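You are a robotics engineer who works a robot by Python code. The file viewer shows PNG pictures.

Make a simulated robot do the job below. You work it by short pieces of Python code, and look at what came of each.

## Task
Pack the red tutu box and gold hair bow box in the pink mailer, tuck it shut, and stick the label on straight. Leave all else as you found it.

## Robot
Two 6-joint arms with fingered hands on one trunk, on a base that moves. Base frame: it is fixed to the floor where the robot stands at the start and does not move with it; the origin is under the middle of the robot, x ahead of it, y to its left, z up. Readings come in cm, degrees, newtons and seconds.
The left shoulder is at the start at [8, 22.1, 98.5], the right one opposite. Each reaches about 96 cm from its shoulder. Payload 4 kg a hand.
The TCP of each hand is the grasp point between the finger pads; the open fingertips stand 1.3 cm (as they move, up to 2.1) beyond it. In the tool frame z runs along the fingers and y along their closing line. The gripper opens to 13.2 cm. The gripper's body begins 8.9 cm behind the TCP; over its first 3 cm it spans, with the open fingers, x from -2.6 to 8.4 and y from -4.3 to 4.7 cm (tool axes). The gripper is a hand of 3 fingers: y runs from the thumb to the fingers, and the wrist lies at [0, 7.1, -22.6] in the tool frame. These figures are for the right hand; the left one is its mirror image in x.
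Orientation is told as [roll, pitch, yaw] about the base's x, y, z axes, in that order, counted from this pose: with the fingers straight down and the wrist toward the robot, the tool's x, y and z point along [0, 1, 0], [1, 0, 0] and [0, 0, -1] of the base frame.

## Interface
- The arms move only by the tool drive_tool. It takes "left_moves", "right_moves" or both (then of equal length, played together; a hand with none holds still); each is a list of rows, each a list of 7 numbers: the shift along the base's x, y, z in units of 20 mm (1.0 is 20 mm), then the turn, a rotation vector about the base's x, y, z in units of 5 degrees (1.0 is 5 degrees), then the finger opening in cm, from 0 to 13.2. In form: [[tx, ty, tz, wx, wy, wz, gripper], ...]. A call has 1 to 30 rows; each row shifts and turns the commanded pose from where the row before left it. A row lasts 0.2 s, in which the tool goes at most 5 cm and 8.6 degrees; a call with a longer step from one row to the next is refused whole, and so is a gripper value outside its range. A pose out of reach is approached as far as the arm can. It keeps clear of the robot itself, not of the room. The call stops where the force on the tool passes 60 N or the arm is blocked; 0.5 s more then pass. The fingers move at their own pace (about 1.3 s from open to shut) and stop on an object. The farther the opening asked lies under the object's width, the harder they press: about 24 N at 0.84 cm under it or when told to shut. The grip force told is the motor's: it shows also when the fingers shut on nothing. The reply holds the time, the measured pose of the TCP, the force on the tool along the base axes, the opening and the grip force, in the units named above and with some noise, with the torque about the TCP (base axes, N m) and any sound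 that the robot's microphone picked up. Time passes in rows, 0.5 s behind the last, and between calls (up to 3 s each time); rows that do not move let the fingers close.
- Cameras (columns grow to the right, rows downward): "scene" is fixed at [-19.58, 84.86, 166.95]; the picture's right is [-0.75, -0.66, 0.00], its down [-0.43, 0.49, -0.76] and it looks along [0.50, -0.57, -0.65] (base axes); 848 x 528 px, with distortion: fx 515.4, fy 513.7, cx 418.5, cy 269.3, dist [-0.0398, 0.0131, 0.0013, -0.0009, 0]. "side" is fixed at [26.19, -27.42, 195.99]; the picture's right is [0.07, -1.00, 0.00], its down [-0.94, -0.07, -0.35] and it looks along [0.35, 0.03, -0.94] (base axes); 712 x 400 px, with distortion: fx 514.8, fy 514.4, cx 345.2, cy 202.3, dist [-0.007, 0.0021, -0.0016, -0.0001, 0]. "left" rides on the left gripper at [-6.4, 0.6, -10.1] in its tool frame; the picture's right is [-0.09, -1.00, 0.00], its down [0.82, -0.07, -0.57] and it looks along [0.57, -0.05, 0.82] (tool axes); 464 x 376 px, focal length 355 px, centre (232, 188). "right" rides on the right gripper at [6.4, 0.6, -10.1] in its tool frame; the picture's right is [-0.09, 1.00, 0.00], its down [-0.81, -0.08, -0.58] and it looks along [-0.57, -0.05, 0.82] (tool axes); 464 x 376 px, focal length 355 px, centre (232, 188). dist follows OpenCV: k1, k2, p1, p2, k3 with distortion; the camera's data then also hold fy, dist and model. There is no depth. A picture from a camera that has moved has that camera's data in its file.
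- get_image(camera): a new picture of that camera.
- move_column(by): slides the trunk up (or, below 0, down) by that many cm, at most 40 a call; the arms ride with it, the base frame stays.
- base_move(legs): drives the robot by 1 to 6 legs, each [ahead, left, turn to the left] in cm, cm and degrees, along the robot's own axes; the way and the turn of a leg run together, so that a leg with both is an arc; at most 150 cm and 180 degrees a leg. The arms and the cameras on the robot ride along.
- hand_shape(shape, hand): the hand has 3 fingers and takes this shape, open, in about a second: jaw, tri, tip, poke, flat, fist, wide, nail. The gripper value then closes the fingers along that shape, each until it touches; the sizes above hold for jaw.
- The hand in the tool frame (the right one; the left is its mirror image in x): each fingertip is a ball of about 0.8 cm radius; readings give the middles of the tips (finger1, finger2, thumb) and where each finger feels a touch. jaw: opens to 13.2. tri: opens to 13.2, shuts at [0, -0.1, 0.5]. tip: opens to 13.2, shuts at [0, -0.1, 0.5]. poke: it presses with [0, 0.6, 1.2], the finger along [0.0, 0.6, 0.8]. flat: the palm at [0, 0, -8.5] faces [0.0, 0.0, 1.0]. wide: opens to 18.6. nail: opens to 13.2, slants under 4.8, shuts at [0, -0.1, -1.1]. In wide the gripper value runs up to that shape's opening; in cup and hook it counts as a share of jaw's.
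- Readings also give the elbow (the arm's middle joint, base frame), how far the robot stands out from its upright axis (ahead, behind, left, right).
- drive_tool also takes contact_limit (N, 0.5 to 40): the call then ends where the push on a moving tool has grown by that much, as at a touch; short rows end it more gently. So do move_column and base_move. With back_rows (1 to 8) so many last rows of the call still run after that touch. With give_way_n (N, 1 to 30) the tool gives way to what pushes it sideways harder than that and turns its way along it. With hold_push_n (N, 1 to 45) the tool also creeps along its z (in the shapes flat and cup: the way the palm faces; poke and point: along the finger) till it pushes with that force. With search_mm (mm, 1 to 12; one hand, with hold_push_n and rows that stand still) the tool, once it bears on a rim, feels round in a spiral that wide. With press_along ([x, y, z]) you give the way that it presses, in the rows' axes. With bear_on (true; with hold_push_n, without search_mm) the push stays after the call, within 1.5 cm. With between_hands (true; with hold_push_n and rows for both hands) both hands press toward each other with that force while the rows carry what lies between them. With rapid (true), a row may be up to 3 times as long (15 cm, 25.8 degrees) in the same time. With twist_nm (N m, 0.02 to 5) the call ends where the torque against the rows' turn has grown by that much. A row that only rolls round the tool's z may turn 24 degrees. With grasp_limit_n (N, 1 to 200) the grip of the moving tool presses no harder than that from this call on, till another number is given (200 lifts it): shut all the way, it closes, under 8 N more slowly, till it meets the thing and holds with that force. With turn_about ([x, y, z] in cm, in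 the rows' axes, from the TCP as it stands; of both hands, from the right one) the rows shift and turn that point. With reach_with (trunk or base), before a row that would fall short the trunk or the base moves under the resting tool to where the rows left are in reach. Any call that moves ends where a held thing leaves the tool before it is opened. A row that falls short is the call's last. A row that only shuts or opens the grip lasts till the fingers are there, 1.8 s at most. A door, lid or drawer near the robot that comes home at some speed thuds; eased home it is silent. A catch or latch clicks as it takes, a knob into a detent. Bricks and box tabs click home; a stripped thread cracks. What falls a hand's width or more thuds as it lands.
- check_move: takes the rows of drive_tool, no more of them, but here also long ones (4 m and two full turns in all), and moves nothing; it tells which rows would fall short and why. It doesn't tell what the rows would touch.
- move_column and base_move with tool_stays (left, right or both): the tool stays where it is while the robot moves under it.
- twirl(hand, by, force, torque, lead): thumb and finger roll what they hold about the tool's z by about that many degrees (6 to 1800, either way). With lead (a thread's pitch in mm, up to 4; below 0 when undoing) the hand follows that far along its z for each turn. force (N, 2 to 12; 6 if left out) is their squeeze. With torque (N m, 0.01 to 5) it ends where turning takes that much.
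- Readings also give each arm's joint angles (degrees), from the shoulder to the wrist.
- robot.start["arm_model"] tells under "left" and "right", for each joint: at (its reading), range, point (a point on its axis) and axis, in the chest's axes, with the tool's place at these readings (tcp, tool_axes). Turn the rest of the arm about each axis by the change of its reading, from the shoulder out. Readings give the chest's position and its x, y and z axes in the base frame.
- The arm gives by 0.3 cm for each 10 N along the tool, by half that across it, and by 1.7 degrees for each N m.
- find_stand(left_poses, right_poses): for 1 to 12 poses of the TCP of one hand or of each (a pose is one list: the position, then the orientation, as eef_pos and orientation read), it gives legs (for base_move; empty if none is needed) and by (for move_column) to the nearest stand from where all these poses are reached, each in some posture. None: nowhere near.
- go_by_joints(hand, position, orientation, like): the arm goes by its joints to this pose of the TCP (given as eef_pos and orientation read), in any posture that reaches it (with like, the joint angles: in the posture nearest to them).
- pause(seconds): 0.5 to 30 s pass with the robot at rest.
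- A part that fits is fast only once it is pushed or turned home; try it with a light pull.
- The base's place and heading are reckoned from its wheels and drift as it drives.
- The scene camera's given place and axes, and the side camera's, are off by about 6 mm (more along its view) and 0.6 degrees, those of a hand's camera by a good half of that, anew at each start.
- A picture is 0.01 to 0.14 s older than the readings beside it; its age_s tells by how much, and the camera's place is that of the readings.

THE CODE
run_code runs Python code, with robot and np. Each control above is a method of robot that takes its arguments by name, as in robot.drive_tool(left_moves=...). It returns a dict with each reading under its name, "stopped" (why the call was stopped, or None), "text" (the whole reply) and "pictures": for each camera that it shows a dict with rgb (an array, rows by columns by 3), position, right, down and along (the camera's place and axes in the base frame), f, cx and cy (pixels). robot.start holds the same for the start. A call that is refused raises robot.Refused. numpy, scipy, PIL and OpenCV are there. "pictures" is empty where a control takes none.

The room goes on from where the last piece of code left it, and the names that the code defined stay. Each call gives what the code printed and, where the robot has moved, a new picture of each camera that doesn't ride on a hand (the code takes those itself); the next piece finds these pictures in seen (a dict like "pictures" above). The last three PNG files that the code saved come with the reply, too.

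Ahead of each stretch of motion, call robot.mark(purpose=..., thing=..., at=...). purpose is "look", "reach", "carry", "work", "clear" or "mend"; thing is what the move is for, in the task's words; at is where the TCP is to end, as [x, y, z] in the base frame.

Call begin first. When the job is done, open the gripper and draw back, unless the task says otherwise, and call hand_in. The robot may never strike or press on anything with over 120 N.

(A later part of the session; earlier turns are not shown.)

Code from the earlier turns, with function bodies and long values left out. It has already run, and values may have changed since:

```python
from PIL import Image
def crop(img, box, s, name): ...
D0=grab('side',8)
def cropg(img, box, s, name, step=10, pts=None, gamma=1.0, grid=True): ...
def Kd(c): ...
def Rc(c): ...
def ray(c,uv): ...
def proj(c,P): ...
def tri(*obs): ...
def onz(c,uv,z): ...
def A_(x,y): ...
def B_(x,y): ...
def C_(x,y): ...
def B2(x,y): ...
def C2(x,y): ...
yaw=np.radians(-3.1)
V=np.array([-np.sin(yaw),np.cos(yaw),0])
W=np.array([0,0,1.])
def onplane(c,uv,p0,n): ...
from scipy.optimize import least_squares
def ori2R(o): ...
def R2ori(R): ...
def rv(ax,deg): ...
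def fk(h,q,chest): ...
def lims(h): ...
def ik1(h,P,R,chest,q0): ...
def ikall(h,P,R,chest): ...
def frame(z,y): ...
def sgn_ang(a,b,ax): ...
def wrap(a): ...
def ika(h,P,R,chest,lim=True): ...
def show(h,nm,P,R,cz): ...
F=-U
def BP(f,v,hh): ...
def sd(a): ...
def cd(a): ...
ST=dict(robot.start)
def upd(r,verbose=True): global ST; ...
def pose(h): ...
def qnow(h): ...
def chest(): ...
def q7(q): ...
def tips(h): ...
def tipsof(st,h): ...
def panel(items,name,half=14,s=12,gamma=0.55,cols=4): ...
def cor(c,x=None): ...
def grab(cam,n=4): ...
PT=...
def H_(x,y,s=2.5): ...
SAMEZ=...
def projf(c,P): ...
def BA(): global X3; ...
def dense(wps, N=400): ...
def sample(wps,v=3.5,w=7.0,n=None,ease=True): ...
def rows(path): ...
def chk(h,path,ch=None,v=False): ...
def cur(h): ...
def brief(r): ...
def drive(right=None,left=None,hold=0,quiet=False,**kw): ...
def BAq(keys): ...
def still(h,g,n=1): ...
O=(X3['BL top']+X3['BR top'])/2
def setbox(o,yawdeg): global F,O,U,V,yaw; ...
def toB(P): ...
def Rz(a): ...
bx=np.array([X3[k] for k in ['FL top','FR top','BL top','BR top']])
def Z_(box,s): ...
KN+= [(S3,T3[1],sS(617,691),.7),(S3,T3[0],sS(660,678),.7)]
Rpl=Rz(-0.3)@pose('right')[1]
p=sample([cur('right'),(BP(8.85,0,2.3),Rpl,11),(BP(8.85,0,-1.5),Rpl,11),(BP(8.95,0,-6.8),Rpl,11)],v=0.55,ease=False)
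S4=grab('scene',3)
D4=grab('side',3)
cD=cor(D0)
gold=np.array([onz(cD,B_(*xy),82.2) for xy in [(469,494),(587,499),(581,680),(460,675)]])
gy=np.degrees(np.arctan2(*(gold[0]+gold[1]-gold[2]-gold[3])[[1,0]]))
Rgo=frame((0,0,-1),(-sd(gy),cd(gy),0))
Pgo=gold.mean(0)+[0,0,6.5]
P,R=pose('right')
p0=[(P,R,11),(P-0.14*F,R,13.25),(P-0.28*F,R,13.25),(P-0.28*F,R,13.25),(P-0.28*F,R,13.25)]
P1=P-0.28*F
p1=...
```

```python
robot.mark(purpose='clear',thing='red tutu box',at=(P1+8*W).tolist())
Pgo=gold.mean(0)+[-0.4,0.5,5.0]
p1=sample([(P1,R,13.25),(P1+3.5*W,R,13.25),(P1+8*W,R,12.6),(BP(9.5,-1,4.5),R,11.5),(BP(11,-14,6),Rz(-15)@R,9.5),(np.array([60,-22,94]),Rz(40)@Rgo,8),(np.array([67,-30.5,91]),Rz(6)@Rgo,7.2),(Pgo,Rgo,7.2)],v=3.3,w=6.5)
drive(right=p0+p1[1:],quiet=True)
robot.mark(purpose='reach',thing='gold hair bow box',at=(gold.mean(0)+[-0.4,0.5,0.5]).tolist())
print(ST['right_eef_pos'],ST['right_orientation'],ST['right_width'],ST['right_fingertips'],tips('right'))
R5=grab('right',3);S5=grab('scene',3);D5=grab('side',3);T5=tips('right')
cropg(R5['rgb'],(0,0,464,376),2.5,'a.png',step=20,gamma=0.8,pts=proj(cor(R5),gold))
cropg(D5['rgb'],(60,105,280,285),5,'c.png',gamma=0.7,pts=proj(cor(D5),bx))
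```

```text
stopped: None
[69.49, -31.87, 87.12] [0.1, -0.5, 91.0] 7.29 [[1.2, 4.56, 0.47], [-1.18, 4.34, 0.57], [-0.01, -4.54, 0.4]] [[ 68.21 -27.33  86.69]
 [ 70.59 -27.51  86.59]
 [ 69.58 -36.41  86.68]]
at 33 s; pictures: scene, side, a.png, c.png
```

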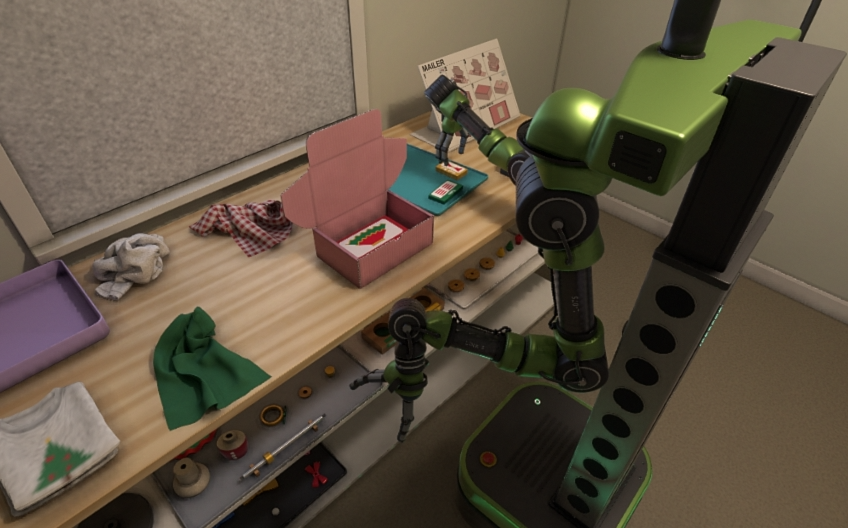

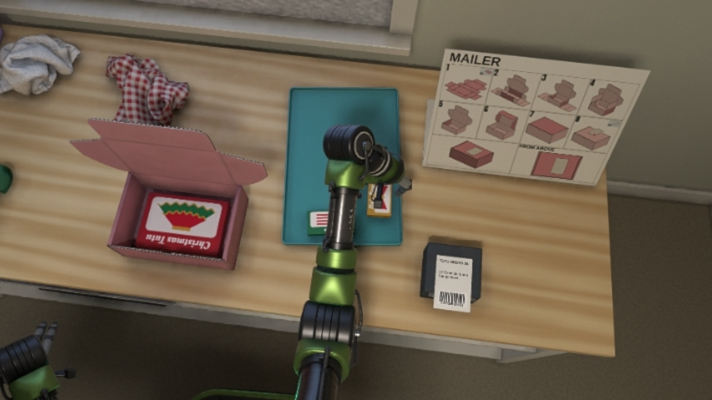

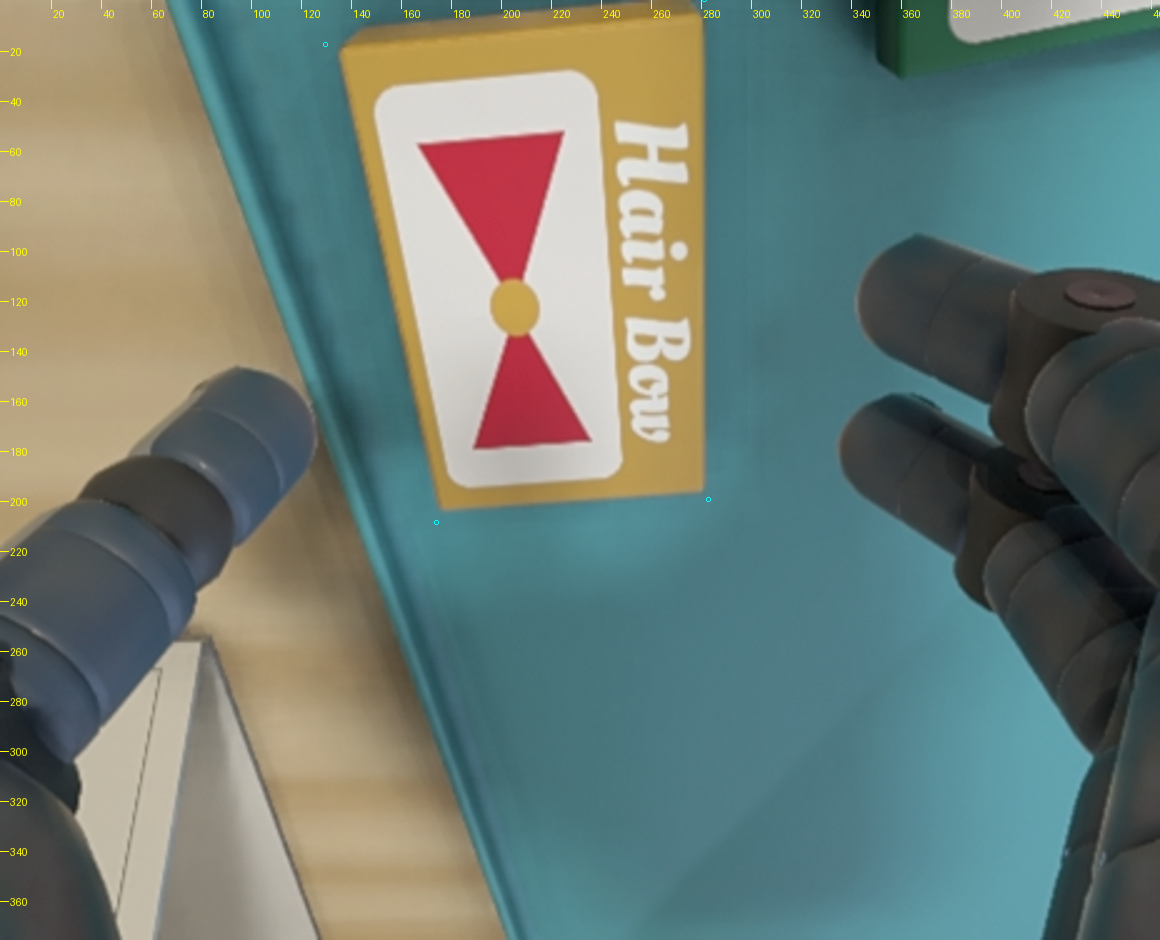

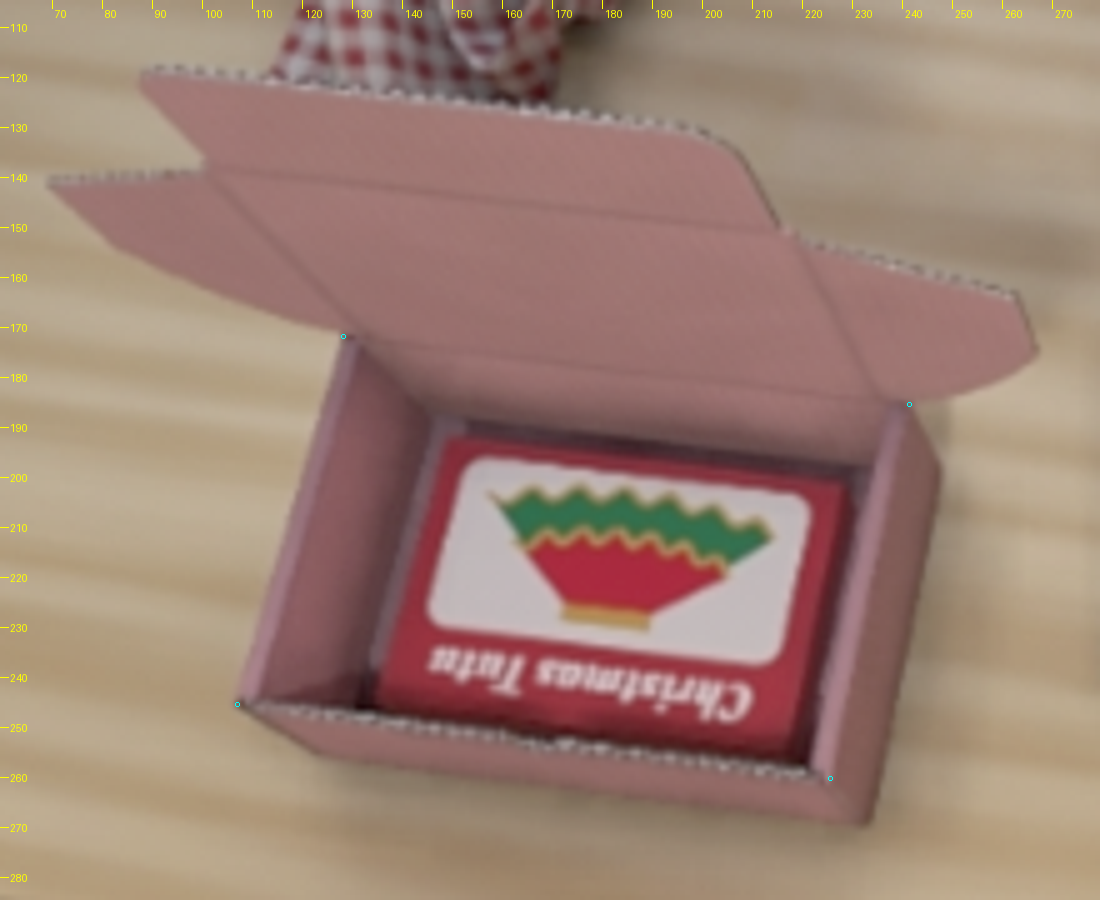

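```python
PT['gold nl top'].append((R5,H_(703,14),1.5));PT['gold nr top'].append((R5,H_(340,50),1.5))
PT['gold fl']=[(D0,B_(469,494),.6),(R5,H_(705,490),1.5)];PT['gold fr']=[(D0,B_(587,499),.6),(R5,H_(441,511),1.5)]
SAMEZ.append(['gold nl top','gold nr top','gold fl','gold fr'])
KN+=[(R5,T5[2],H_(250,432),5),(R5,T5[0],H_(924,301),5),(R5,T5[1],H_(897,451),5)]
BAq(['gold nl top','gold nr top','gold fl','gold fr','FL top','FR top','BL top','BR top','FL bot'])
print([np.round(projf(cor(c),P)-uv,1).tolist() for c,P,uv,_ in KN])
for z in (80.9,81.2,81.5): print(z,[onz(cor(R5),H_(*xy),z) for xy in [(180,0),(285,290),(325,400)]],onz(cor(D0),B_(626,600),z))
print([onz(cor(R5),H_(*xy),80.65) for xy in [(205,0),(312,290),(372,30)]])
```

```text
scene [-0.02  0.11 -0.32  0.5  -0.03  0.76]
side [ 0.11 -0.16  0.27  0.22  0.12  0.34]
right [-0.02 -0.06  0.4   0.38 -0.02  0.46]
left [ 0.  0.  0.  0. -0. -0.]
gold nl top [ 65.47 -29.51  81.91] [[0.3, -0.4], [-0.6, 0.2], [-0.1, -0.6]]
gold nr top [ 65.61 -35.07  81.91] [[-0.1, -0.2], [-0.0, 0.2], [-0.2, -0.1]]
gold fl [ 74.49 -29.33  81.89] [[0.1, 0.3], [0.3, 0.4]]
gold fr [ 74.66 -34.94  81.89] [[-0.0, 0.3], [0.0, 0.5]]
FL top [51.51 25.67 89.23] [[-0.1, -0.1], [0.1, -0.0]]
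FR top [50.32 -0.19 89.22] [[-0.1, -0.0], [0.1, -0.1]]
BL top [68.8  24.9  89.25] [[0.0, -0.1], [0.1, 0.2]]
BR top [67.54 -1.   89.24] [[0.1, 0.1], [-0.2, -0.0]]
FL bot [51.5  25.66 80.3 ] [[-0.2, -0.4], [0.5, 0.1]]
[[0.2, 0.0], [0.6, 0.3], [-0.1, 0.2], [0.0, 0.0], [-0.1, -0.0], [0.5, 0.3], [0.7, 0.1], [0.4, -0.3], [-0.3, 0.3], [-0.0, -0.2], [0.2, 0.8], [0.3, 0.4], [-0.1, -0.1], [-1.6, 0.5], [-1.2, 0.0], [-7.4, 3.5], [-0.9, 2.0], [-6.7, 3.8]]
80.9 [array([ 64.88, -37.7 ,  80.9 ]), array([ 69.86, -37.31,  80.9 ]), array([ 72.32, -37.12,  80.9 ])] [ 70.1  -37.11  80.9 ]
81.2 [array([ 64.85, -37.58,  81.2 ]), array([ 69.73, -37.2 ,  81.2 ]), array([ 72.15, -37.01,  81.2 ])] [ 69.99 -37.09  81.2 ]
81.5 [array([ 64.82, -37.46,  81.5 ]), array([ 69.61, -37.08,  81.5 ]), array([ 71.98, -36.9 ,  81.5 ])] [ 69.87 -37.06  81.5 ]
[array([ 64.93, -37.4 ,  80.65]), array([ 70.  , -36.88,  80.65]), array([ 65.55, -34.79,  80.65])]
at 33 s; pictures: none, as the robot has not moved
```

```python
Rgo=frame((0,0,-1),(-sd(1.3),cd(1.3),0))
Pgo=np.array([69.7,-31.8,82.0])
p=sample([cur('right'),(Pgo+[0,0,2.5],Rgo,6.6),(Pgo,Rgo,6.6)],v=0.5,ease=False)
r=drive(right=p,contact_limit=4)
print(tips('right'))
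if not r['stopped']:
    drive(right=still('right',4.0,2),grasp_limit_n=10); print(tips('right'))
R6=grab('right',2);cropg(R6['rgb'],(0,0,464,376),2,'a.png',step=20,gamma=0.8)
```

```text
t: 36.3
right_eef_pos: [69.79, -31.64, 81.9]
right_orientation: [-0.1, -0.1, 91.2]
right_wrist_force: [0.5, -0.4, -0.2]
right_wrist_torque: [0.0, -0.01, 0.0]
right_width: 6.72
right_gripper_force: 0.2
right_fingertips: [[1.19, 4.09, 0.48], [-1.22, 4.06, 0.52], [0.0, -4.31, 0.44]]
right_joint angles: [2.3, 41.1, 0.0, 65.3, -40.6, -100.1, -103.1]
right joints allow a turn about the tool's z of: [30.0, -70.0]
stopped: None
[[ 68.52 -27.57  81.43]
 [ 70.93 -27.55  81.39]
 [ 69.88 -35.95  81.45]]
t: 37.4
right_eef_pos: [69.74, -31.63, 81.89]
right_orientation: [-0.1, -0.1, 91.2]
right_wrist_force: [0.2, 0.6, 0.8]
right_mean force: [0.15, 0.06, 0.08]
right_wrist_torque: [-0.02, 0.03, 0.01]
right_width: 5.2
right_gripper_force: 10.2
right_fingertips: [[1.21, 3.41, 0.51], [-1.21, 3.39, 0.53], [0.01, -3.33, 0.33]]
right_touch: [[1.2, 2.74, 0.52], [-1.07, 2.79, 0.5], [-0.03, -2.65, 0.35]]
right_joint angles: [2.3, 41.0, 0.0, 65.4, -40.6, -100.2, -103.1]
right joints allow a turn about the tool's z of: [30.0, -70.0]
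stopped: None
[[ 68.46 -28.25  81.38]
 [ 70.88 -28.21  81.37]
 [ 69.8  -34.96  81.55]]
at 37 s; pictures: scene, side, a.png
```

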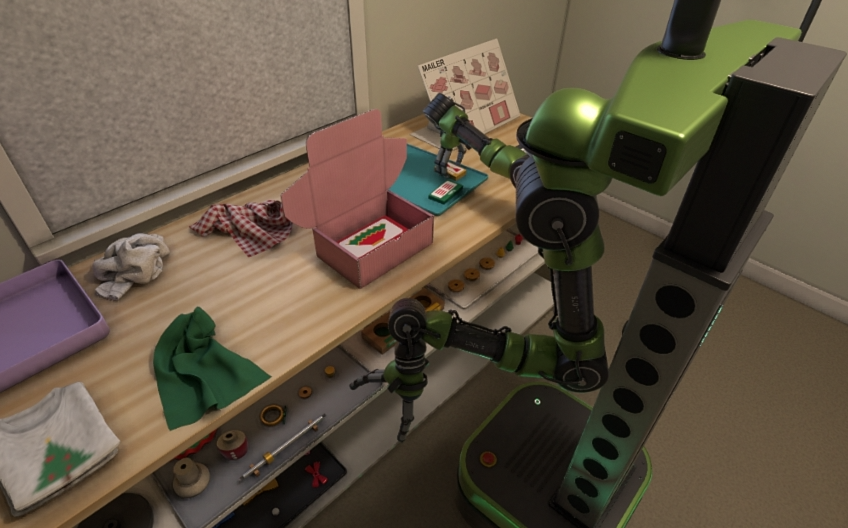

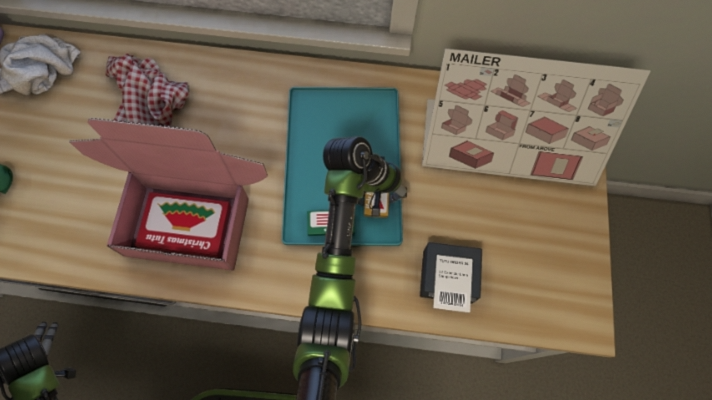

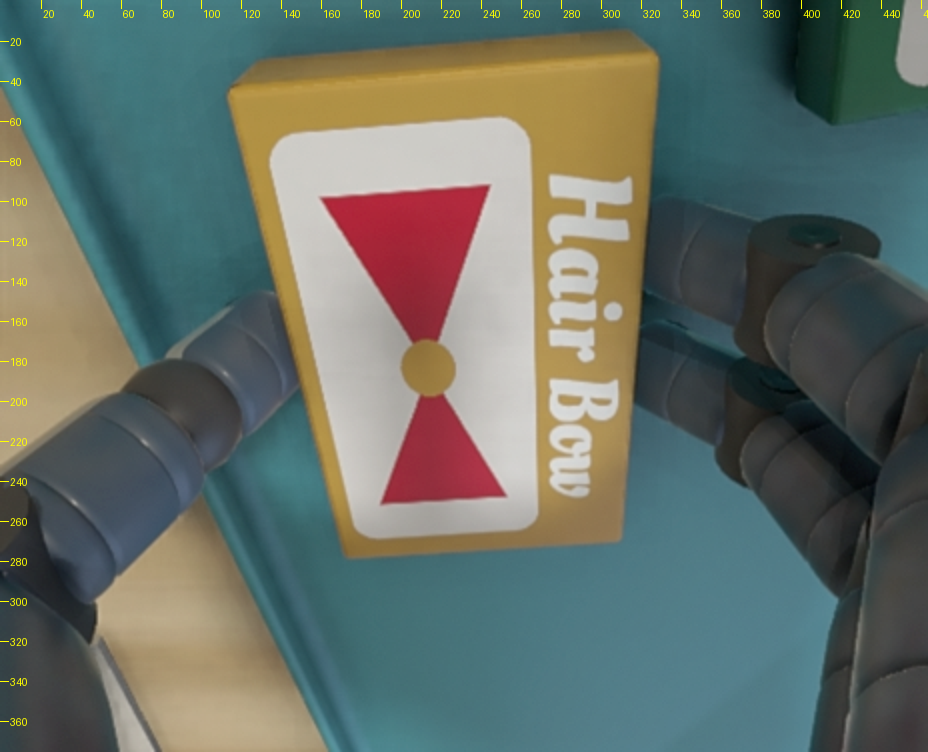

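```python
setbox((X3['BL top']+X3['BR top'])/2,-2.7)
P,R=pose('right');Rq=Rz(177.3-91.2)@R
Pe=BP(8.6,0,-2.9)
wp=[cur('right'),(P+[0,0,3.5],R,4),(np.array([66,-30,90.5]),Rz(10)@R,4),(np.array([59,-20,93]),Rz(45)@R,4),(BP(10,-13,4.2),Rz(75)@R,4),(BP(9,-3,3.2),Rq,4),(BP(8.6,0,0),Rq,4),(Pe,Rq,4)]
p=sample(wp,v=3.3,w=6.5);chk('right',p)
robot.mark(purpose='carry',thing='gold hair bow box',at=BP(8.6,0,-4.0).tolist())
r=drive(right=p,quiet=True)
if not r['stopped']:
    p=sample([cur('right'),(BP(8.6,0,-4.6),Rq,4)],v=0.3,ease=False)
    r=drive(right=p,contact_limit=2.5)
print(toB(pose('right')[0]),toB(tips('right')))
R7=grab('right',3);cropg(R7['rgb'],(0,0,464,376),2.5,'a.png',step=20,gamma=0.6,pts=proj(cor(R7),[X3[k] for k in ['FL top','FR top','BL top','BR top']]))
```

```text
right rows 22 qmin [ -38.   27.   65.  -42. -109. -152.] qmax [   2.   43.  112.  -24.  -87. -103.] margin [ 69.  81.  35. 122.   6.  20.] maxstep 9.2
stopped: None
t: 44.3
right_eef_pos: [59.62, 12.37, 85.78]
right_orientation: [-0.2, 0.0, 177.5]
right_wrist_force: [-0.3, 0.0, -0.9]
right_wrist_torque: [0.02, -0.03, 0.02]
right_width: 5.18
right_gripper_force: 10.2
right_fingertips: [[1.21, 3.41, 0.51], [-1.21, 3.39, 0.53], [0.01, -3.33, 0.33]]
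right_touch: [[1.21, 2.82, 0.45], [-1.19, 2.79, 0.5], [0.05, -2.83, 0.38]]
right_joint angles: [-37.9, 34.5, 0.0, 83.9, -24.6, -86.0, -144.9]
right joints allow a turn about the tool's z of: [60.0, -20.0]
stopped in row 5 (right hand): the force on the tool changed by as much as was asked; the commanded pose now lies on the row's line, as far along as the tool got
stopped: stopped in row 5 (right hand): the force on the tool changed by as much as was asked; the commanded pose now lies on the row's line, as far along as the tool got
[ 8.56  0.02 -3.46] [[11.96 -1.2  -3.98]
 [11.95  1.22 -3.99]
 [ 5.23  0.02 -3.79]]
at 44 s; pictures: scene, side, a.png
```

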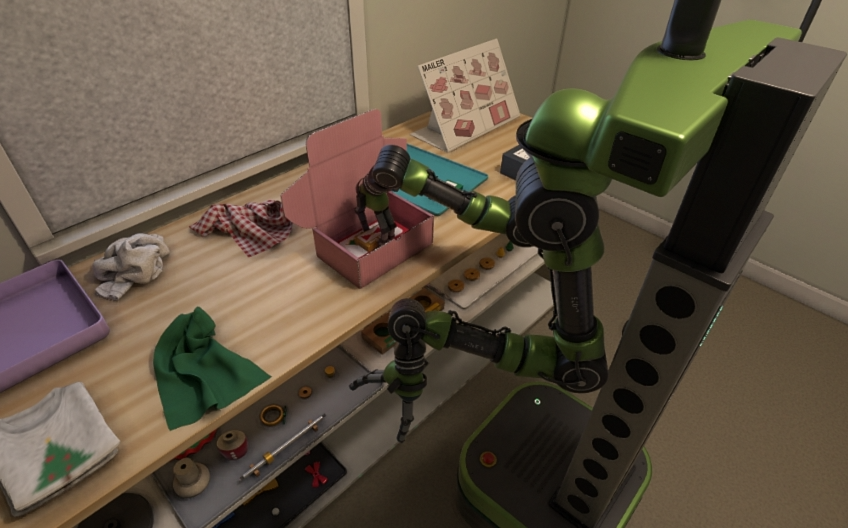

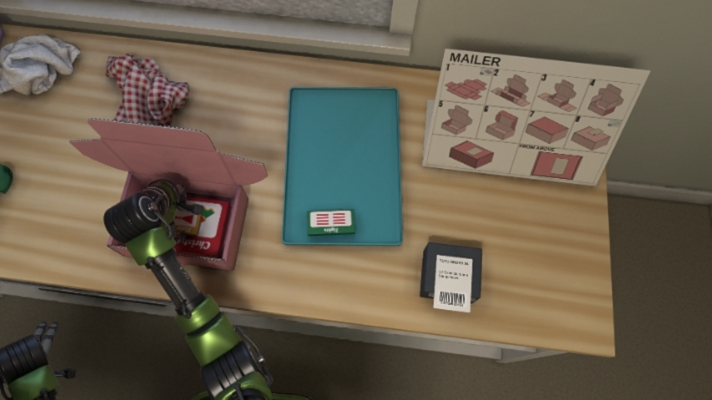

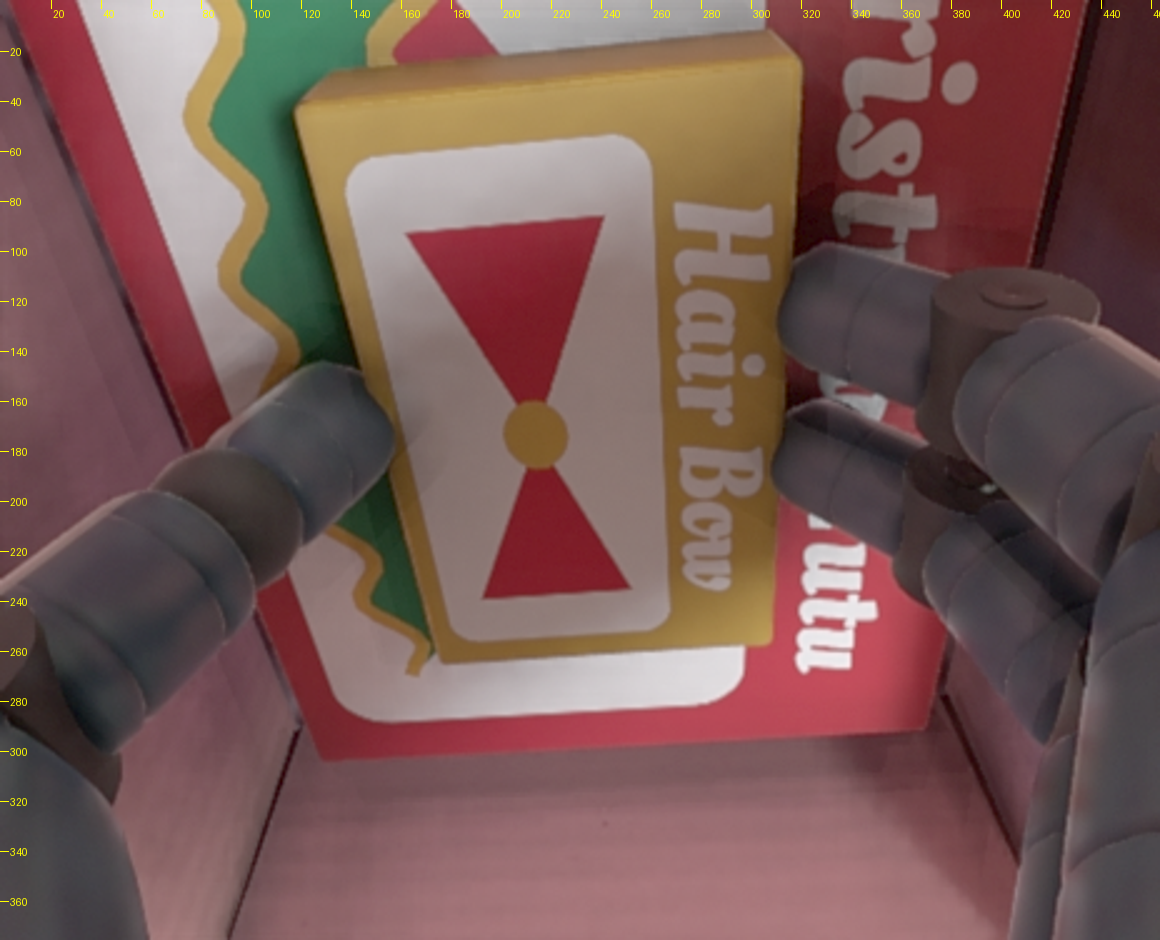

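```python
P,R=pose('right')
CR=BP(0.0,0,17.05)
def tuckR(psi): return frame(-(F*sd(psi)+W*cd(psi)),F*cd(psi)-W*sd(psi))
def tuckP(g,psi,d=5.3,w=0.2):
    # thumb centre on the outer face at distance d from the crease
    dr=F*sd(g)+W*cd(g); no=-F*cd(g)+W*sd(g); th=CR+d*dr+0.9*no; R_=tuckR(psi)
    return th-R_@np.array([0,-(w/2+0.8),0.42])
p0=[(P,R,4),(P,R,6.6),(P,R,6.6),(P,R,6.6)]
Pp=tuckP(0,0)
wp=[(P,R,6.6),(P+4*W,R,6.6),(BP(9,0,14),tuckR(8),6.6),(BP(7.5,0,24),tuckR(15),6.6),(BP(4.5,0,27.2),tuckR(15),6.6),(BP(1.2,0,26.6),tuckR(8),6),(BP(0.1,0,24.2),tuckR(1),4.5),(Pp,tuckR(0),3.0)]
p1=sample(wp,v=2.8,w=6);chk('right',p1)
for a in p1:
    th=a[0]+a[1]@np.array([0,-(a[2]/2+.9),.42]);fi=a[0]+a[1]@np.array([0,(a[2]/2+.8),.5]); print(toB(th),toB(fi))
pf=sample([(tuckP(g,min(g,70)+max(0,g-70)*0.35),tuckR(min(g,70)+max(0,g-70)*0.35),0) for g in range(0,111,10)],v=1,w=5);chk('right',pf)
```

```text
right rows 17 qmin [ -41.   35.   67.  -35. -102. -160.] qmax [ -33.   68.   97.  -22.  -86. -145.] margin [ 66.  56.  50. 129.  13.  12.] maxstep 9.1
[ 4.36  0.03 -3.88] [12.66  0.01 -3.96]
[ 4.36  0.03 -2.94] [12.66  0.01 -3.02]
[ 4.36  0.03 -0.92] [12.66  0.01 -1.  ]
[4.38 0.03 1.79] [12.67  0.01  1.68]
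[4.46 0.03 4.56] [12.75  0.    4.29]
[4.58 0.02 7.38] [12.86  0.    6.85]
[ 4.7   0.01 10.23] [12.95 -0.    9.39]
[ 4.77  0.   13.07] [13.   -0.   11.94]
[ 4.74 -0.   15.91] [12.92  0.   14.5 ]
[ 4.51 -0.   18.76] [12.63  0.   17.02]
[ 4.09 -0.   21.58] [12.14  0.   19.53]
[ 3.46 -0.   24.28] [11.46  0.   22.06]
[ 2.19 -0.   26.64] [10.19  0.   24.41]
[-0.05  0.   27.85] [ 7.94  0.   25.66]
[-2.33  0.   27.04] [ 5.42  0.   25.64]
[-3.15  0.   25.42] [ 3.92 -0.   24.86]
[-2.88 -0.   23.32] [ 2.86 -0.   23.19]
[-2.4   0.   22.35] [ 2.3   0.   22.27]
right rows 20 qmin [ -49.   17.   67. -115.  -99. -157.] qmax [-33.  67. 107. -22. -45. -91.] margin [58. 57. 40. 49. 16. 15.] maxstep 8.7
at 44 s; pictures: none, as the robot has not moved
```

```python
robot.mark(purpose='reach',thing='tuck flap of the pink mailer',at=Pp.tolist())
drive(right=p0+p1[1:])
T8=tips('right');print(toB(T8))
R8=grab('right',3);S8=grab('scene',3);D8=grab('side',3)
cropg(R8['rgb'],(0,0,464,376),2.5,'a.png',step=20,gamma=0.7,pts=proj(cor(R8),[BP(0,v,h) for v in (-2,0,2,5,8,11) for h in (17.05,24.9)]))
cropg(S8['rgb'],(270,40,470,300),4,'b.png',gamma=0.7,pts=proj(cor(S8),T8))
cropg(D8['rgb'],(60,85,280,285),5,'c.png',gamma=0.7,pts=proj(cor(D8),T8))
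```

```text
t: 49.8
right_eef_pos: [68.04, 12.11, 111.89]
right_orientation: [0.3, -0.2, 177.2]
right_wrist_force: [-0.3, 0.0, 0.2]
right_wrist_torque: [0.02, 0.04, -0.02]
right_width: 3.29
right_gripper_force: 0.0
right_fingertips: [[1.16, 2.52, 0.52], [-1.24, 2.55, 0.44], [-0.05, -2.45, 0.34]]
right_joint angles: [-33.1, 67.3, 0.0, 67.2, -22.7, -99.7, -155.1]
right joints allow a turn about the tool's z of: [50.0, -20.0]
stopped: None
[[ 2.66 -1.   22.14]
 [ 2.68  1.4  22.21]
 [-2.31  0.2  22.3 ]]
at 50 s; pictures: scene, side, a.png, b.png, c.png
```

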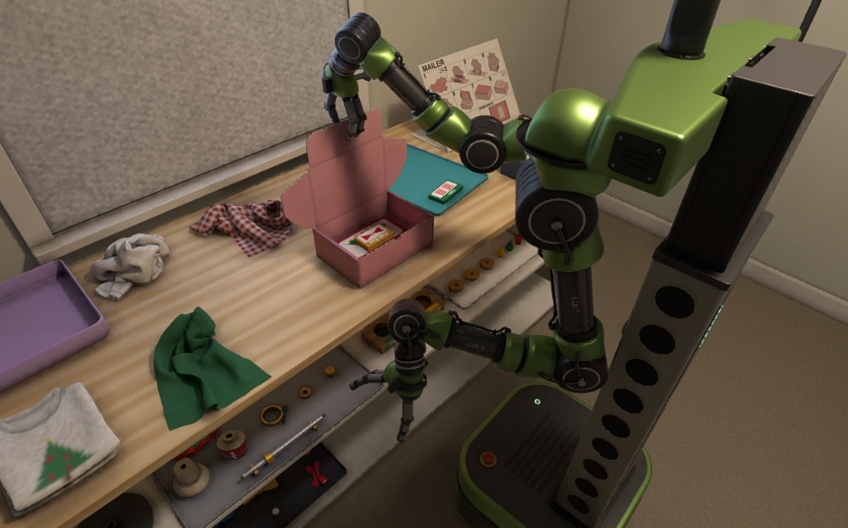

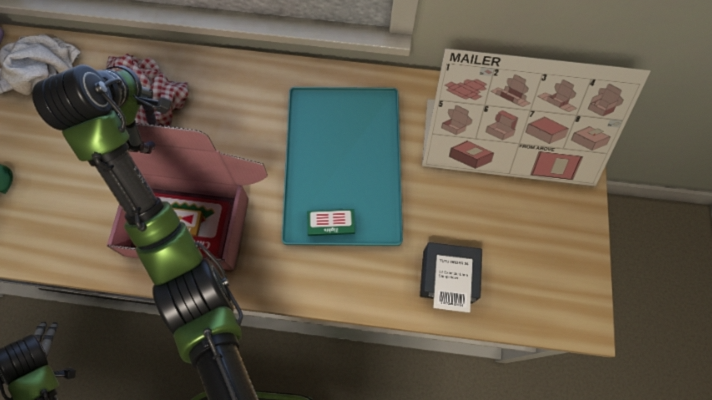

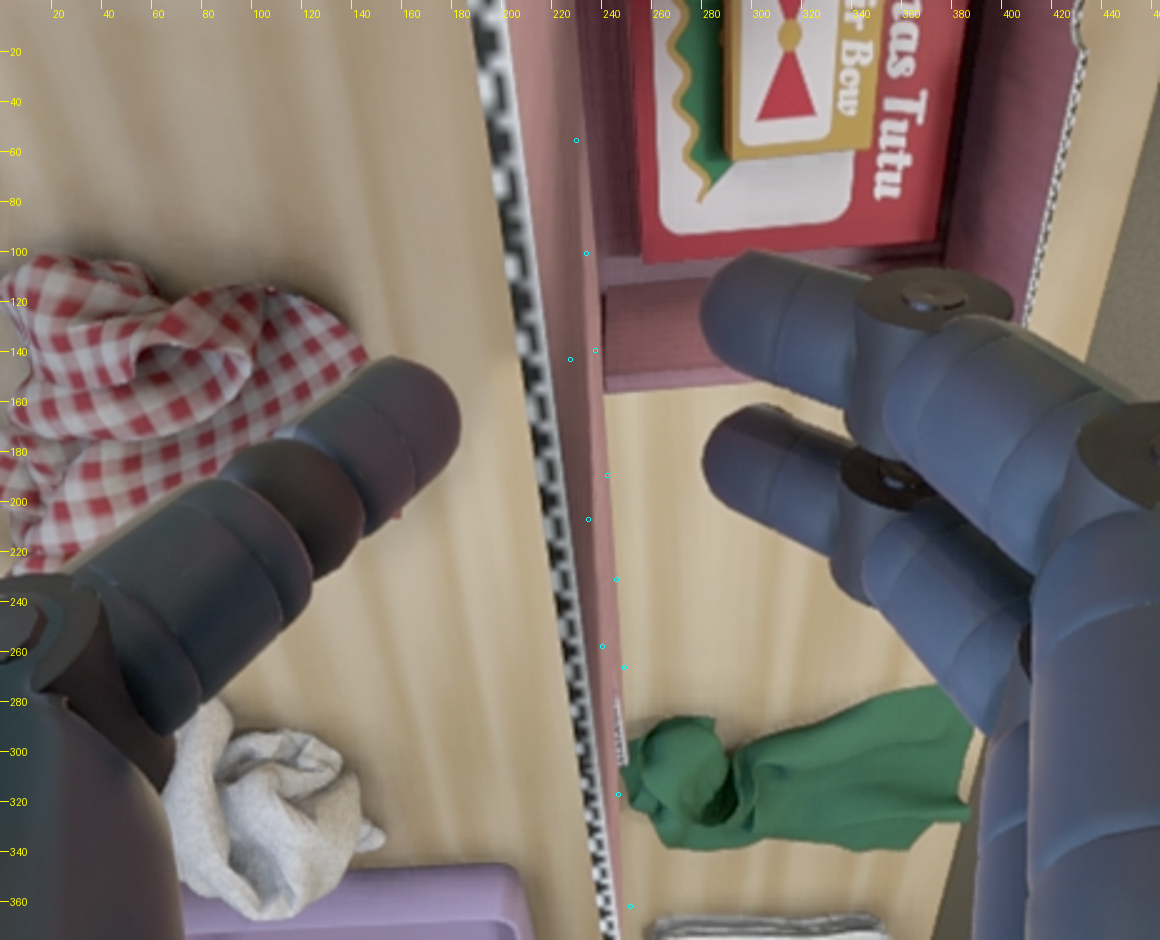

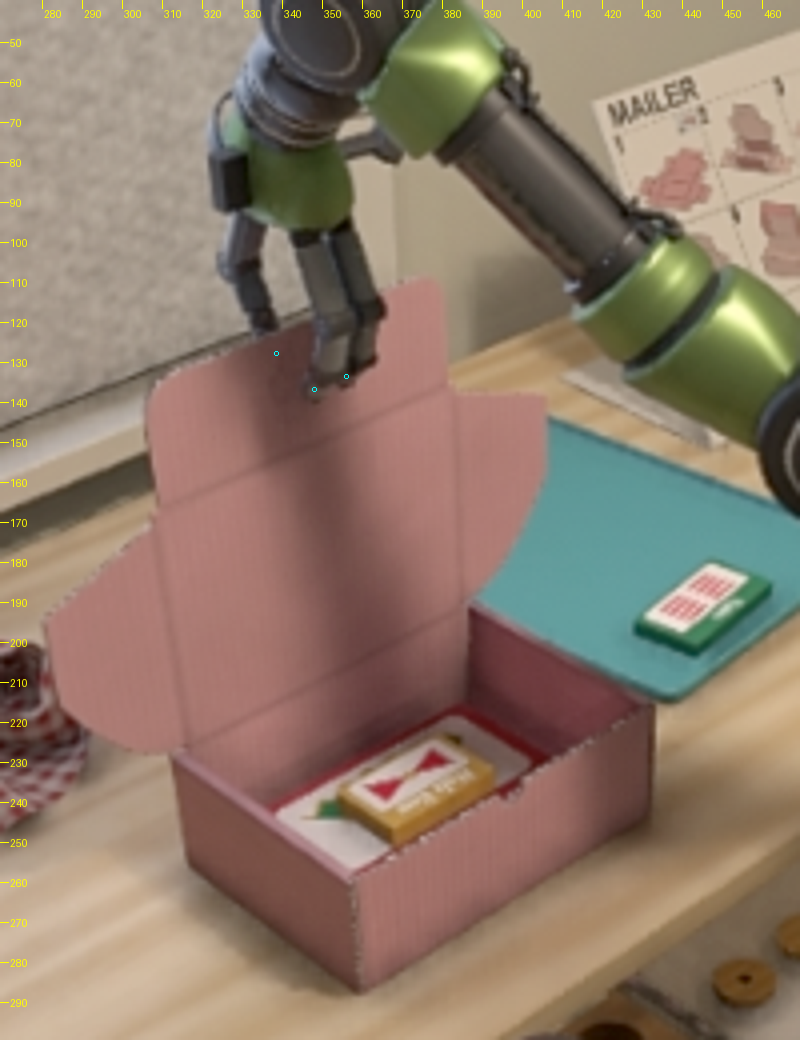

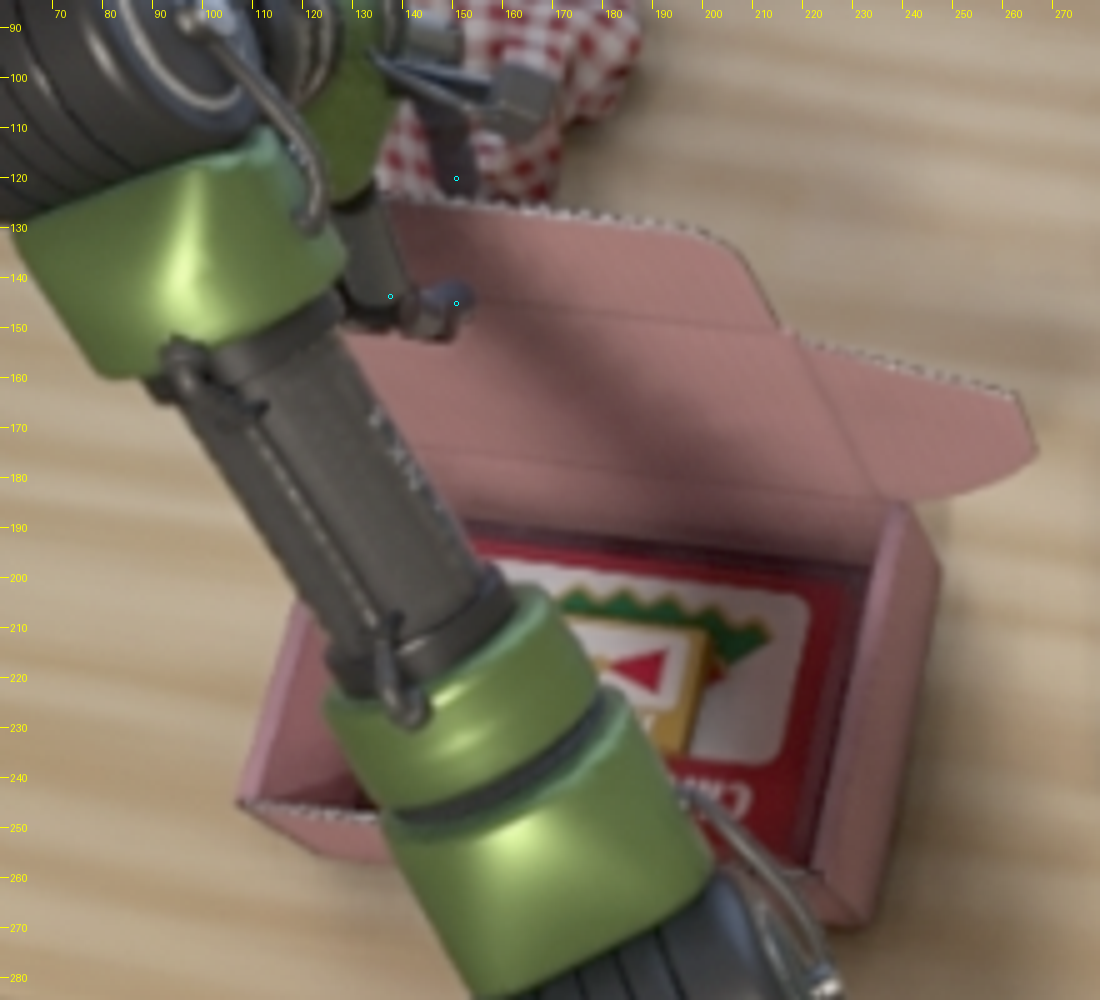

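```python
CR=BP(-0.15,0.1,17.05)
def psi_(g): return min(g,70)+max(0,g-70)*0.35
c=cur('right');P0=tuckP(0,0)
drive(right=[c,(P0,tuckR(0),0),(P0,tuckR(0),0),(P0,tuckR(0),0)],grasp_limit_n=8)
robot.mark(purpose='work',thing='tuck flap of the pink mailer',at=tuckP(110,psi_(110)).tolist())
pf=sample([(tuckP(g,psi_(g)),tuckR(psi_(g)),0) for g in range(0,71,10)],v=1,w=5.5)
drive(right=pf,hold=3)
def look(h=None,n=2,sbox=(270,60,470,300),dbox=(50,85,290,300),pts=None):
    global Sx,Dx,Hx
    Sx=grab('scene',n);Dx=grab('side',n)
    cropg(Sx['rgb'],sbox,1000/max(sbox[2]-sbox[0],sbox[3]-sbox[1]),'b.png',gamma=0.7,pts=None if pts is None else proj(cor(Sx),pts))
    cropg(Dx['rgb'],dbox,1000/max(dbox[2]-dbox[0],dbox[3]-dbox[1]),'c.png',gamma=0.7,pts=None if pts is None else proj(cor(Dx),pts))
    if h in('left','right'):
        Hx=grab(h,n);cropg(Hx['rgb'],(0,0,464,376),2,'a.png',step=20,gamma=0.7,pts=None if pts is None else proj(cor(Hx),pts))
    elif h=='both':
        Hx={}
        for k in ('left','right'):
            Hx[k]=grab(k,n);cropg(Hx[k]['rgb'],(0,0,464,376),1.6,'/tmp/%s.bmp'%k,step=20,gamma=0.7,pts=None if pts is None else proj(cor(Hx[k]),pts))
        Image.fromarray(np.hstack([np.array(Image.open('/tmp/%s.bmp'%k)) for k in ('left','right')])).save('a.png')
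def model(beta=0,g=0,aL=0,aR=0):
    S_=F*sd(beta)+W*cd(beta);N_=F*cd(beta)-W*sd(beta);o=O-0.1*F
    d={}
    for sg,nm,a in ((1,'L',aL),(-1,'R',aR)):
        d['rimF'+nm]=BP(17.25,sg*12.93,0);d['rimB'+nm]=BP(0,sg*12.93,0)
        d['lid'+nm]=o+17.05*S_+sg*11.5*V
        dr=S_*cd(g)+N_*sd(g)
        d['tuck'+nm]=o+17.05*S_+sg*9.2*V+7.9*dr; d['tuckS'+nm]=o+17.05*S_+sg*11.2*V+5.9*dr
        dd=sg*V*cd(a)+N_*sd(a)
        d['dustA'+nm]=o+sg*11.5*V+13.3*S_+8.35*dd; d['dustB'+nm]=o+sg*11.5*V+7.6*S_+8.35*dd
    return d
look('right',pts=np.array(list(model(0,70).values())))
```

```text
t: 51.1
right_eef_pos: [68.41, 11.94, 112.19]
right_orientation: [0.0, 0.1, 177.2]
right_wrist_force: [-0.3, 0.9, 1.3]
right_mean force: [-0.08, 0.18, 0.01]
right_wrist_torque: [-0.01, 0.03, 0.01]
right_width: 0.0
right_gripper_force: 2.2
right_fingertips: [[1.14, 0.97, 0.73], [-1.22, 0.88, 0.59], [0.08, -0.89, 0.34]]
right_touch: [[1.17, 0.25, 0.58], [-1.28, 0.21, 0.64], [-0.03, -0.17, 0.34]]
right_joint angles: [-32.9, 67.5, 0.0, 67.2, -22.5, -99.3, -155.1]
right joints allow a turn about the tool's z of: [60.0, -20.0]
stopped: None
t: 54.9
right_eef_pos: [62.77, 12.02, 108.91]
right_orientation: [-0.5, 70.8, 176.8]
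right_wrist_force: [-2.2, 0.8, 10.0]
right_mean force: [-2.11, 0.0, 10.27]
right_wrist_torque: [0.02, -0.03, -0.01]
right_width: 0.22
right_gripper_force: 8.2
right_fingertips: [[1.24, 0.53, 0.4], [-1.27, 0.54, 0.41], [0.05, -1.13, 0.33]]
right_touch: [[1.26, -0.05, 0.67], [-1.16, -0.02, 0.69], [0.04, -0.63, 0.31]]
right_joint angles: [-48.5, 22.8, 0.0, 106.1, -82.7, -47.3, -124.2]
right joints allow a turn about the tool's z of: [110.0, -30.0]
stopped: None
at 55 s; pictures: scene, side, b.png, c.png, a.png
```

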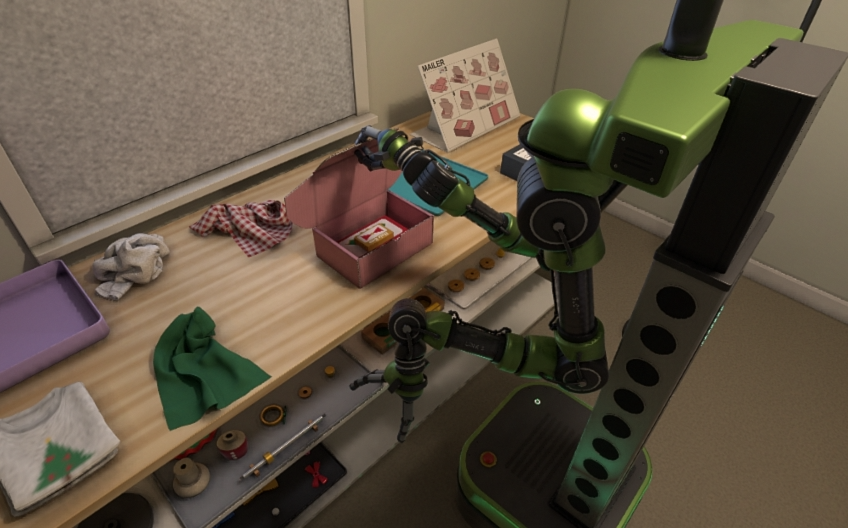

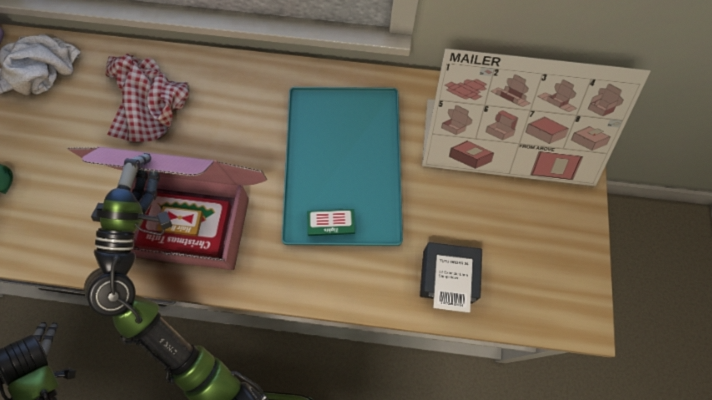

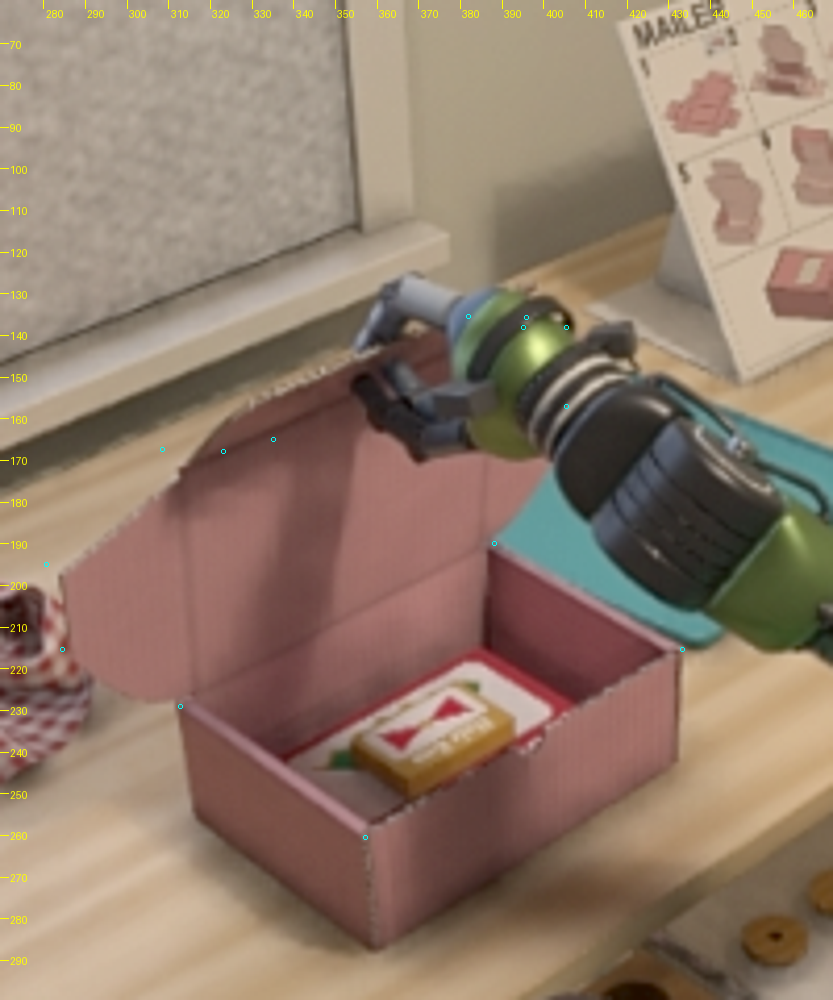

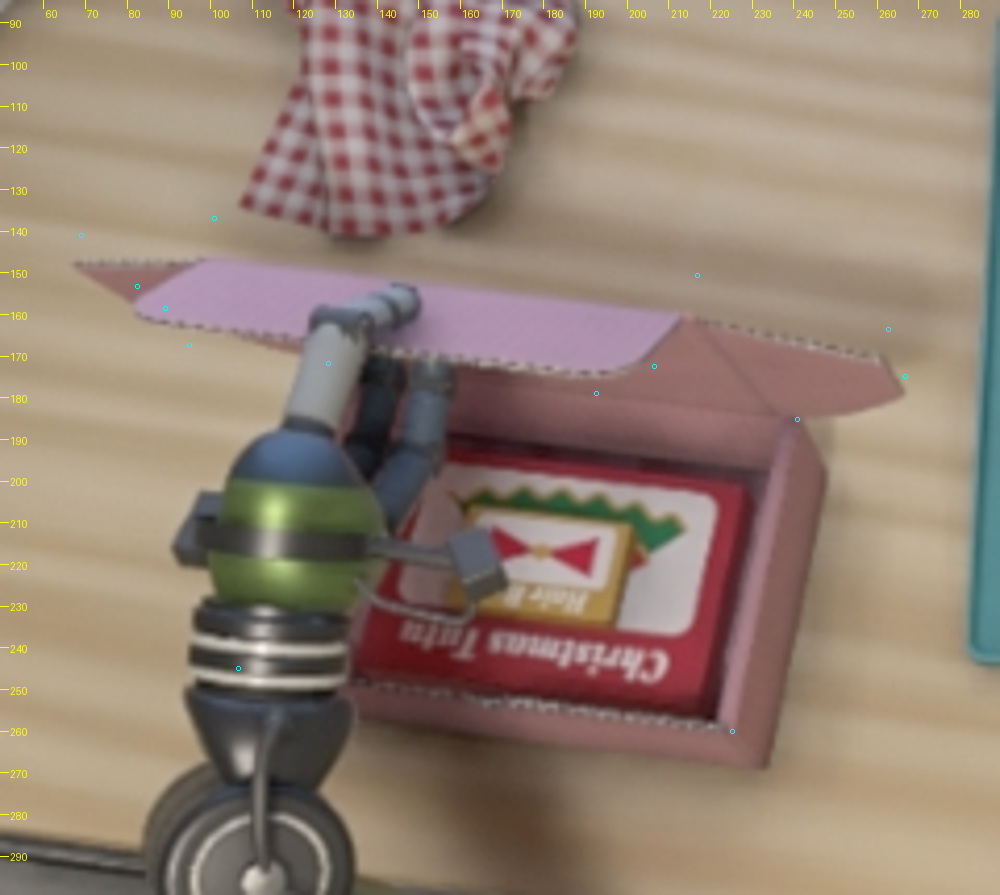

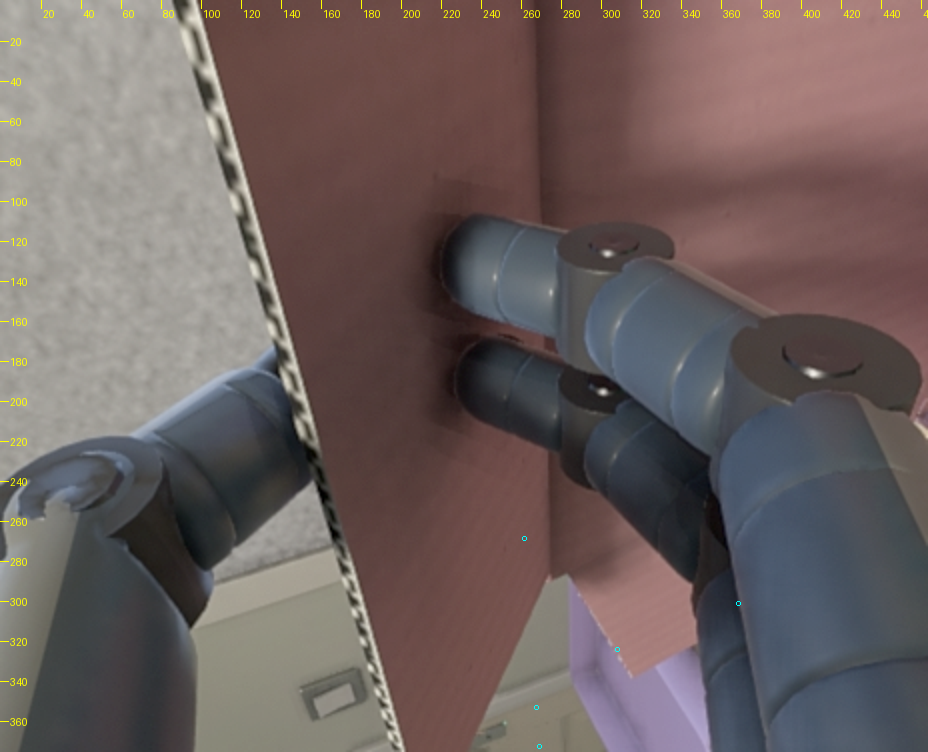

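```python
zS=Z_((270,60),1000/240);zD=Z_((50,85),1000/240)
def fit(obs,x0=(0,45,0,0),free=(0,1,2,3),box=False):
    global O
    O0=O.copy();y0=np.degrees(yaw);x0=np.array(list(x0)+[0,0,0],float);fr=list(free)+([4,5,6] if box else [])
    def f(z):
        x=x0.copy();x[fr]=z;setbox(O0+[x[4],x[5],0],y0+x[6]);m=model(*x[:4])
        return np.concatenate([(projf(cor(c),m[k])-uv)*(1 if c['name'] in('side','scene') else .25) for c,k,uv in obs])
    s=least_squares(f,x0[fr]);x=x0.copy();x[fr]=s.x
    print('beta,g,aL,aR,dx,dy,dyaw',x,'res',s.fun.round(1))
    if not box: setbox(O0,y0)
    else: f(s.x)
    return x
x=fit([(Dx,'dustAL',zD(72,263)),(Dx,'dustAR',zD(880,357)),(Dx,'lidL',zD(205,258)),(Dx,'lidR',zD(684,315)),(Dx,'tuckR',zD(605,375)),(Dx,'tuckL',zD(160,321)),(Sx,'dustAL',zS(60,577)),(Sx,'lidL',zS(182,467)),(Sx,'tuckL',zS(255,402)),(Hx,'lidL',H_(550,577,2)),(Hx,'dustAL',H_(632,677,2))])
T=toB(tips('right'));print(T)
cr=np.array([-.1+17.05*sd(x[0]),17.05*cd(x[0])]);m=(T[:2].mean(0)+T[2])/2
print(cr,m, np.hypot(m[0]-cr[0],m[2]-cr[1]),np.degrees(np.arctan2(m[0]-cr[0],m[2]-cr[1])))
```

```text
beta,g,aL,aR,dx,dy,dyaw [ 5.97 40.73  0.17  0.32  0.    0.    0.  ] res [ 0.3 -0.3  0.7  0.1 -0.2 -1.1  1.5 -1.1 -6.3 -0.6  0.2  0.4  0.3 -0.4 -0.1 -1.1  3.7 -1.4 -0.   0.2  0.7  0.2]
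[[ 5.19 -1.42 19.03]
 [ 5.19  1.09 19.02]
 [ 4.71 -0.24 20.62]]
[ 1.67 16.96] [ 4.95 -0.2  19.83] 4.355160826123731 48.81055003558122
at 55 s; pictures: none, as the robot has not moved
```

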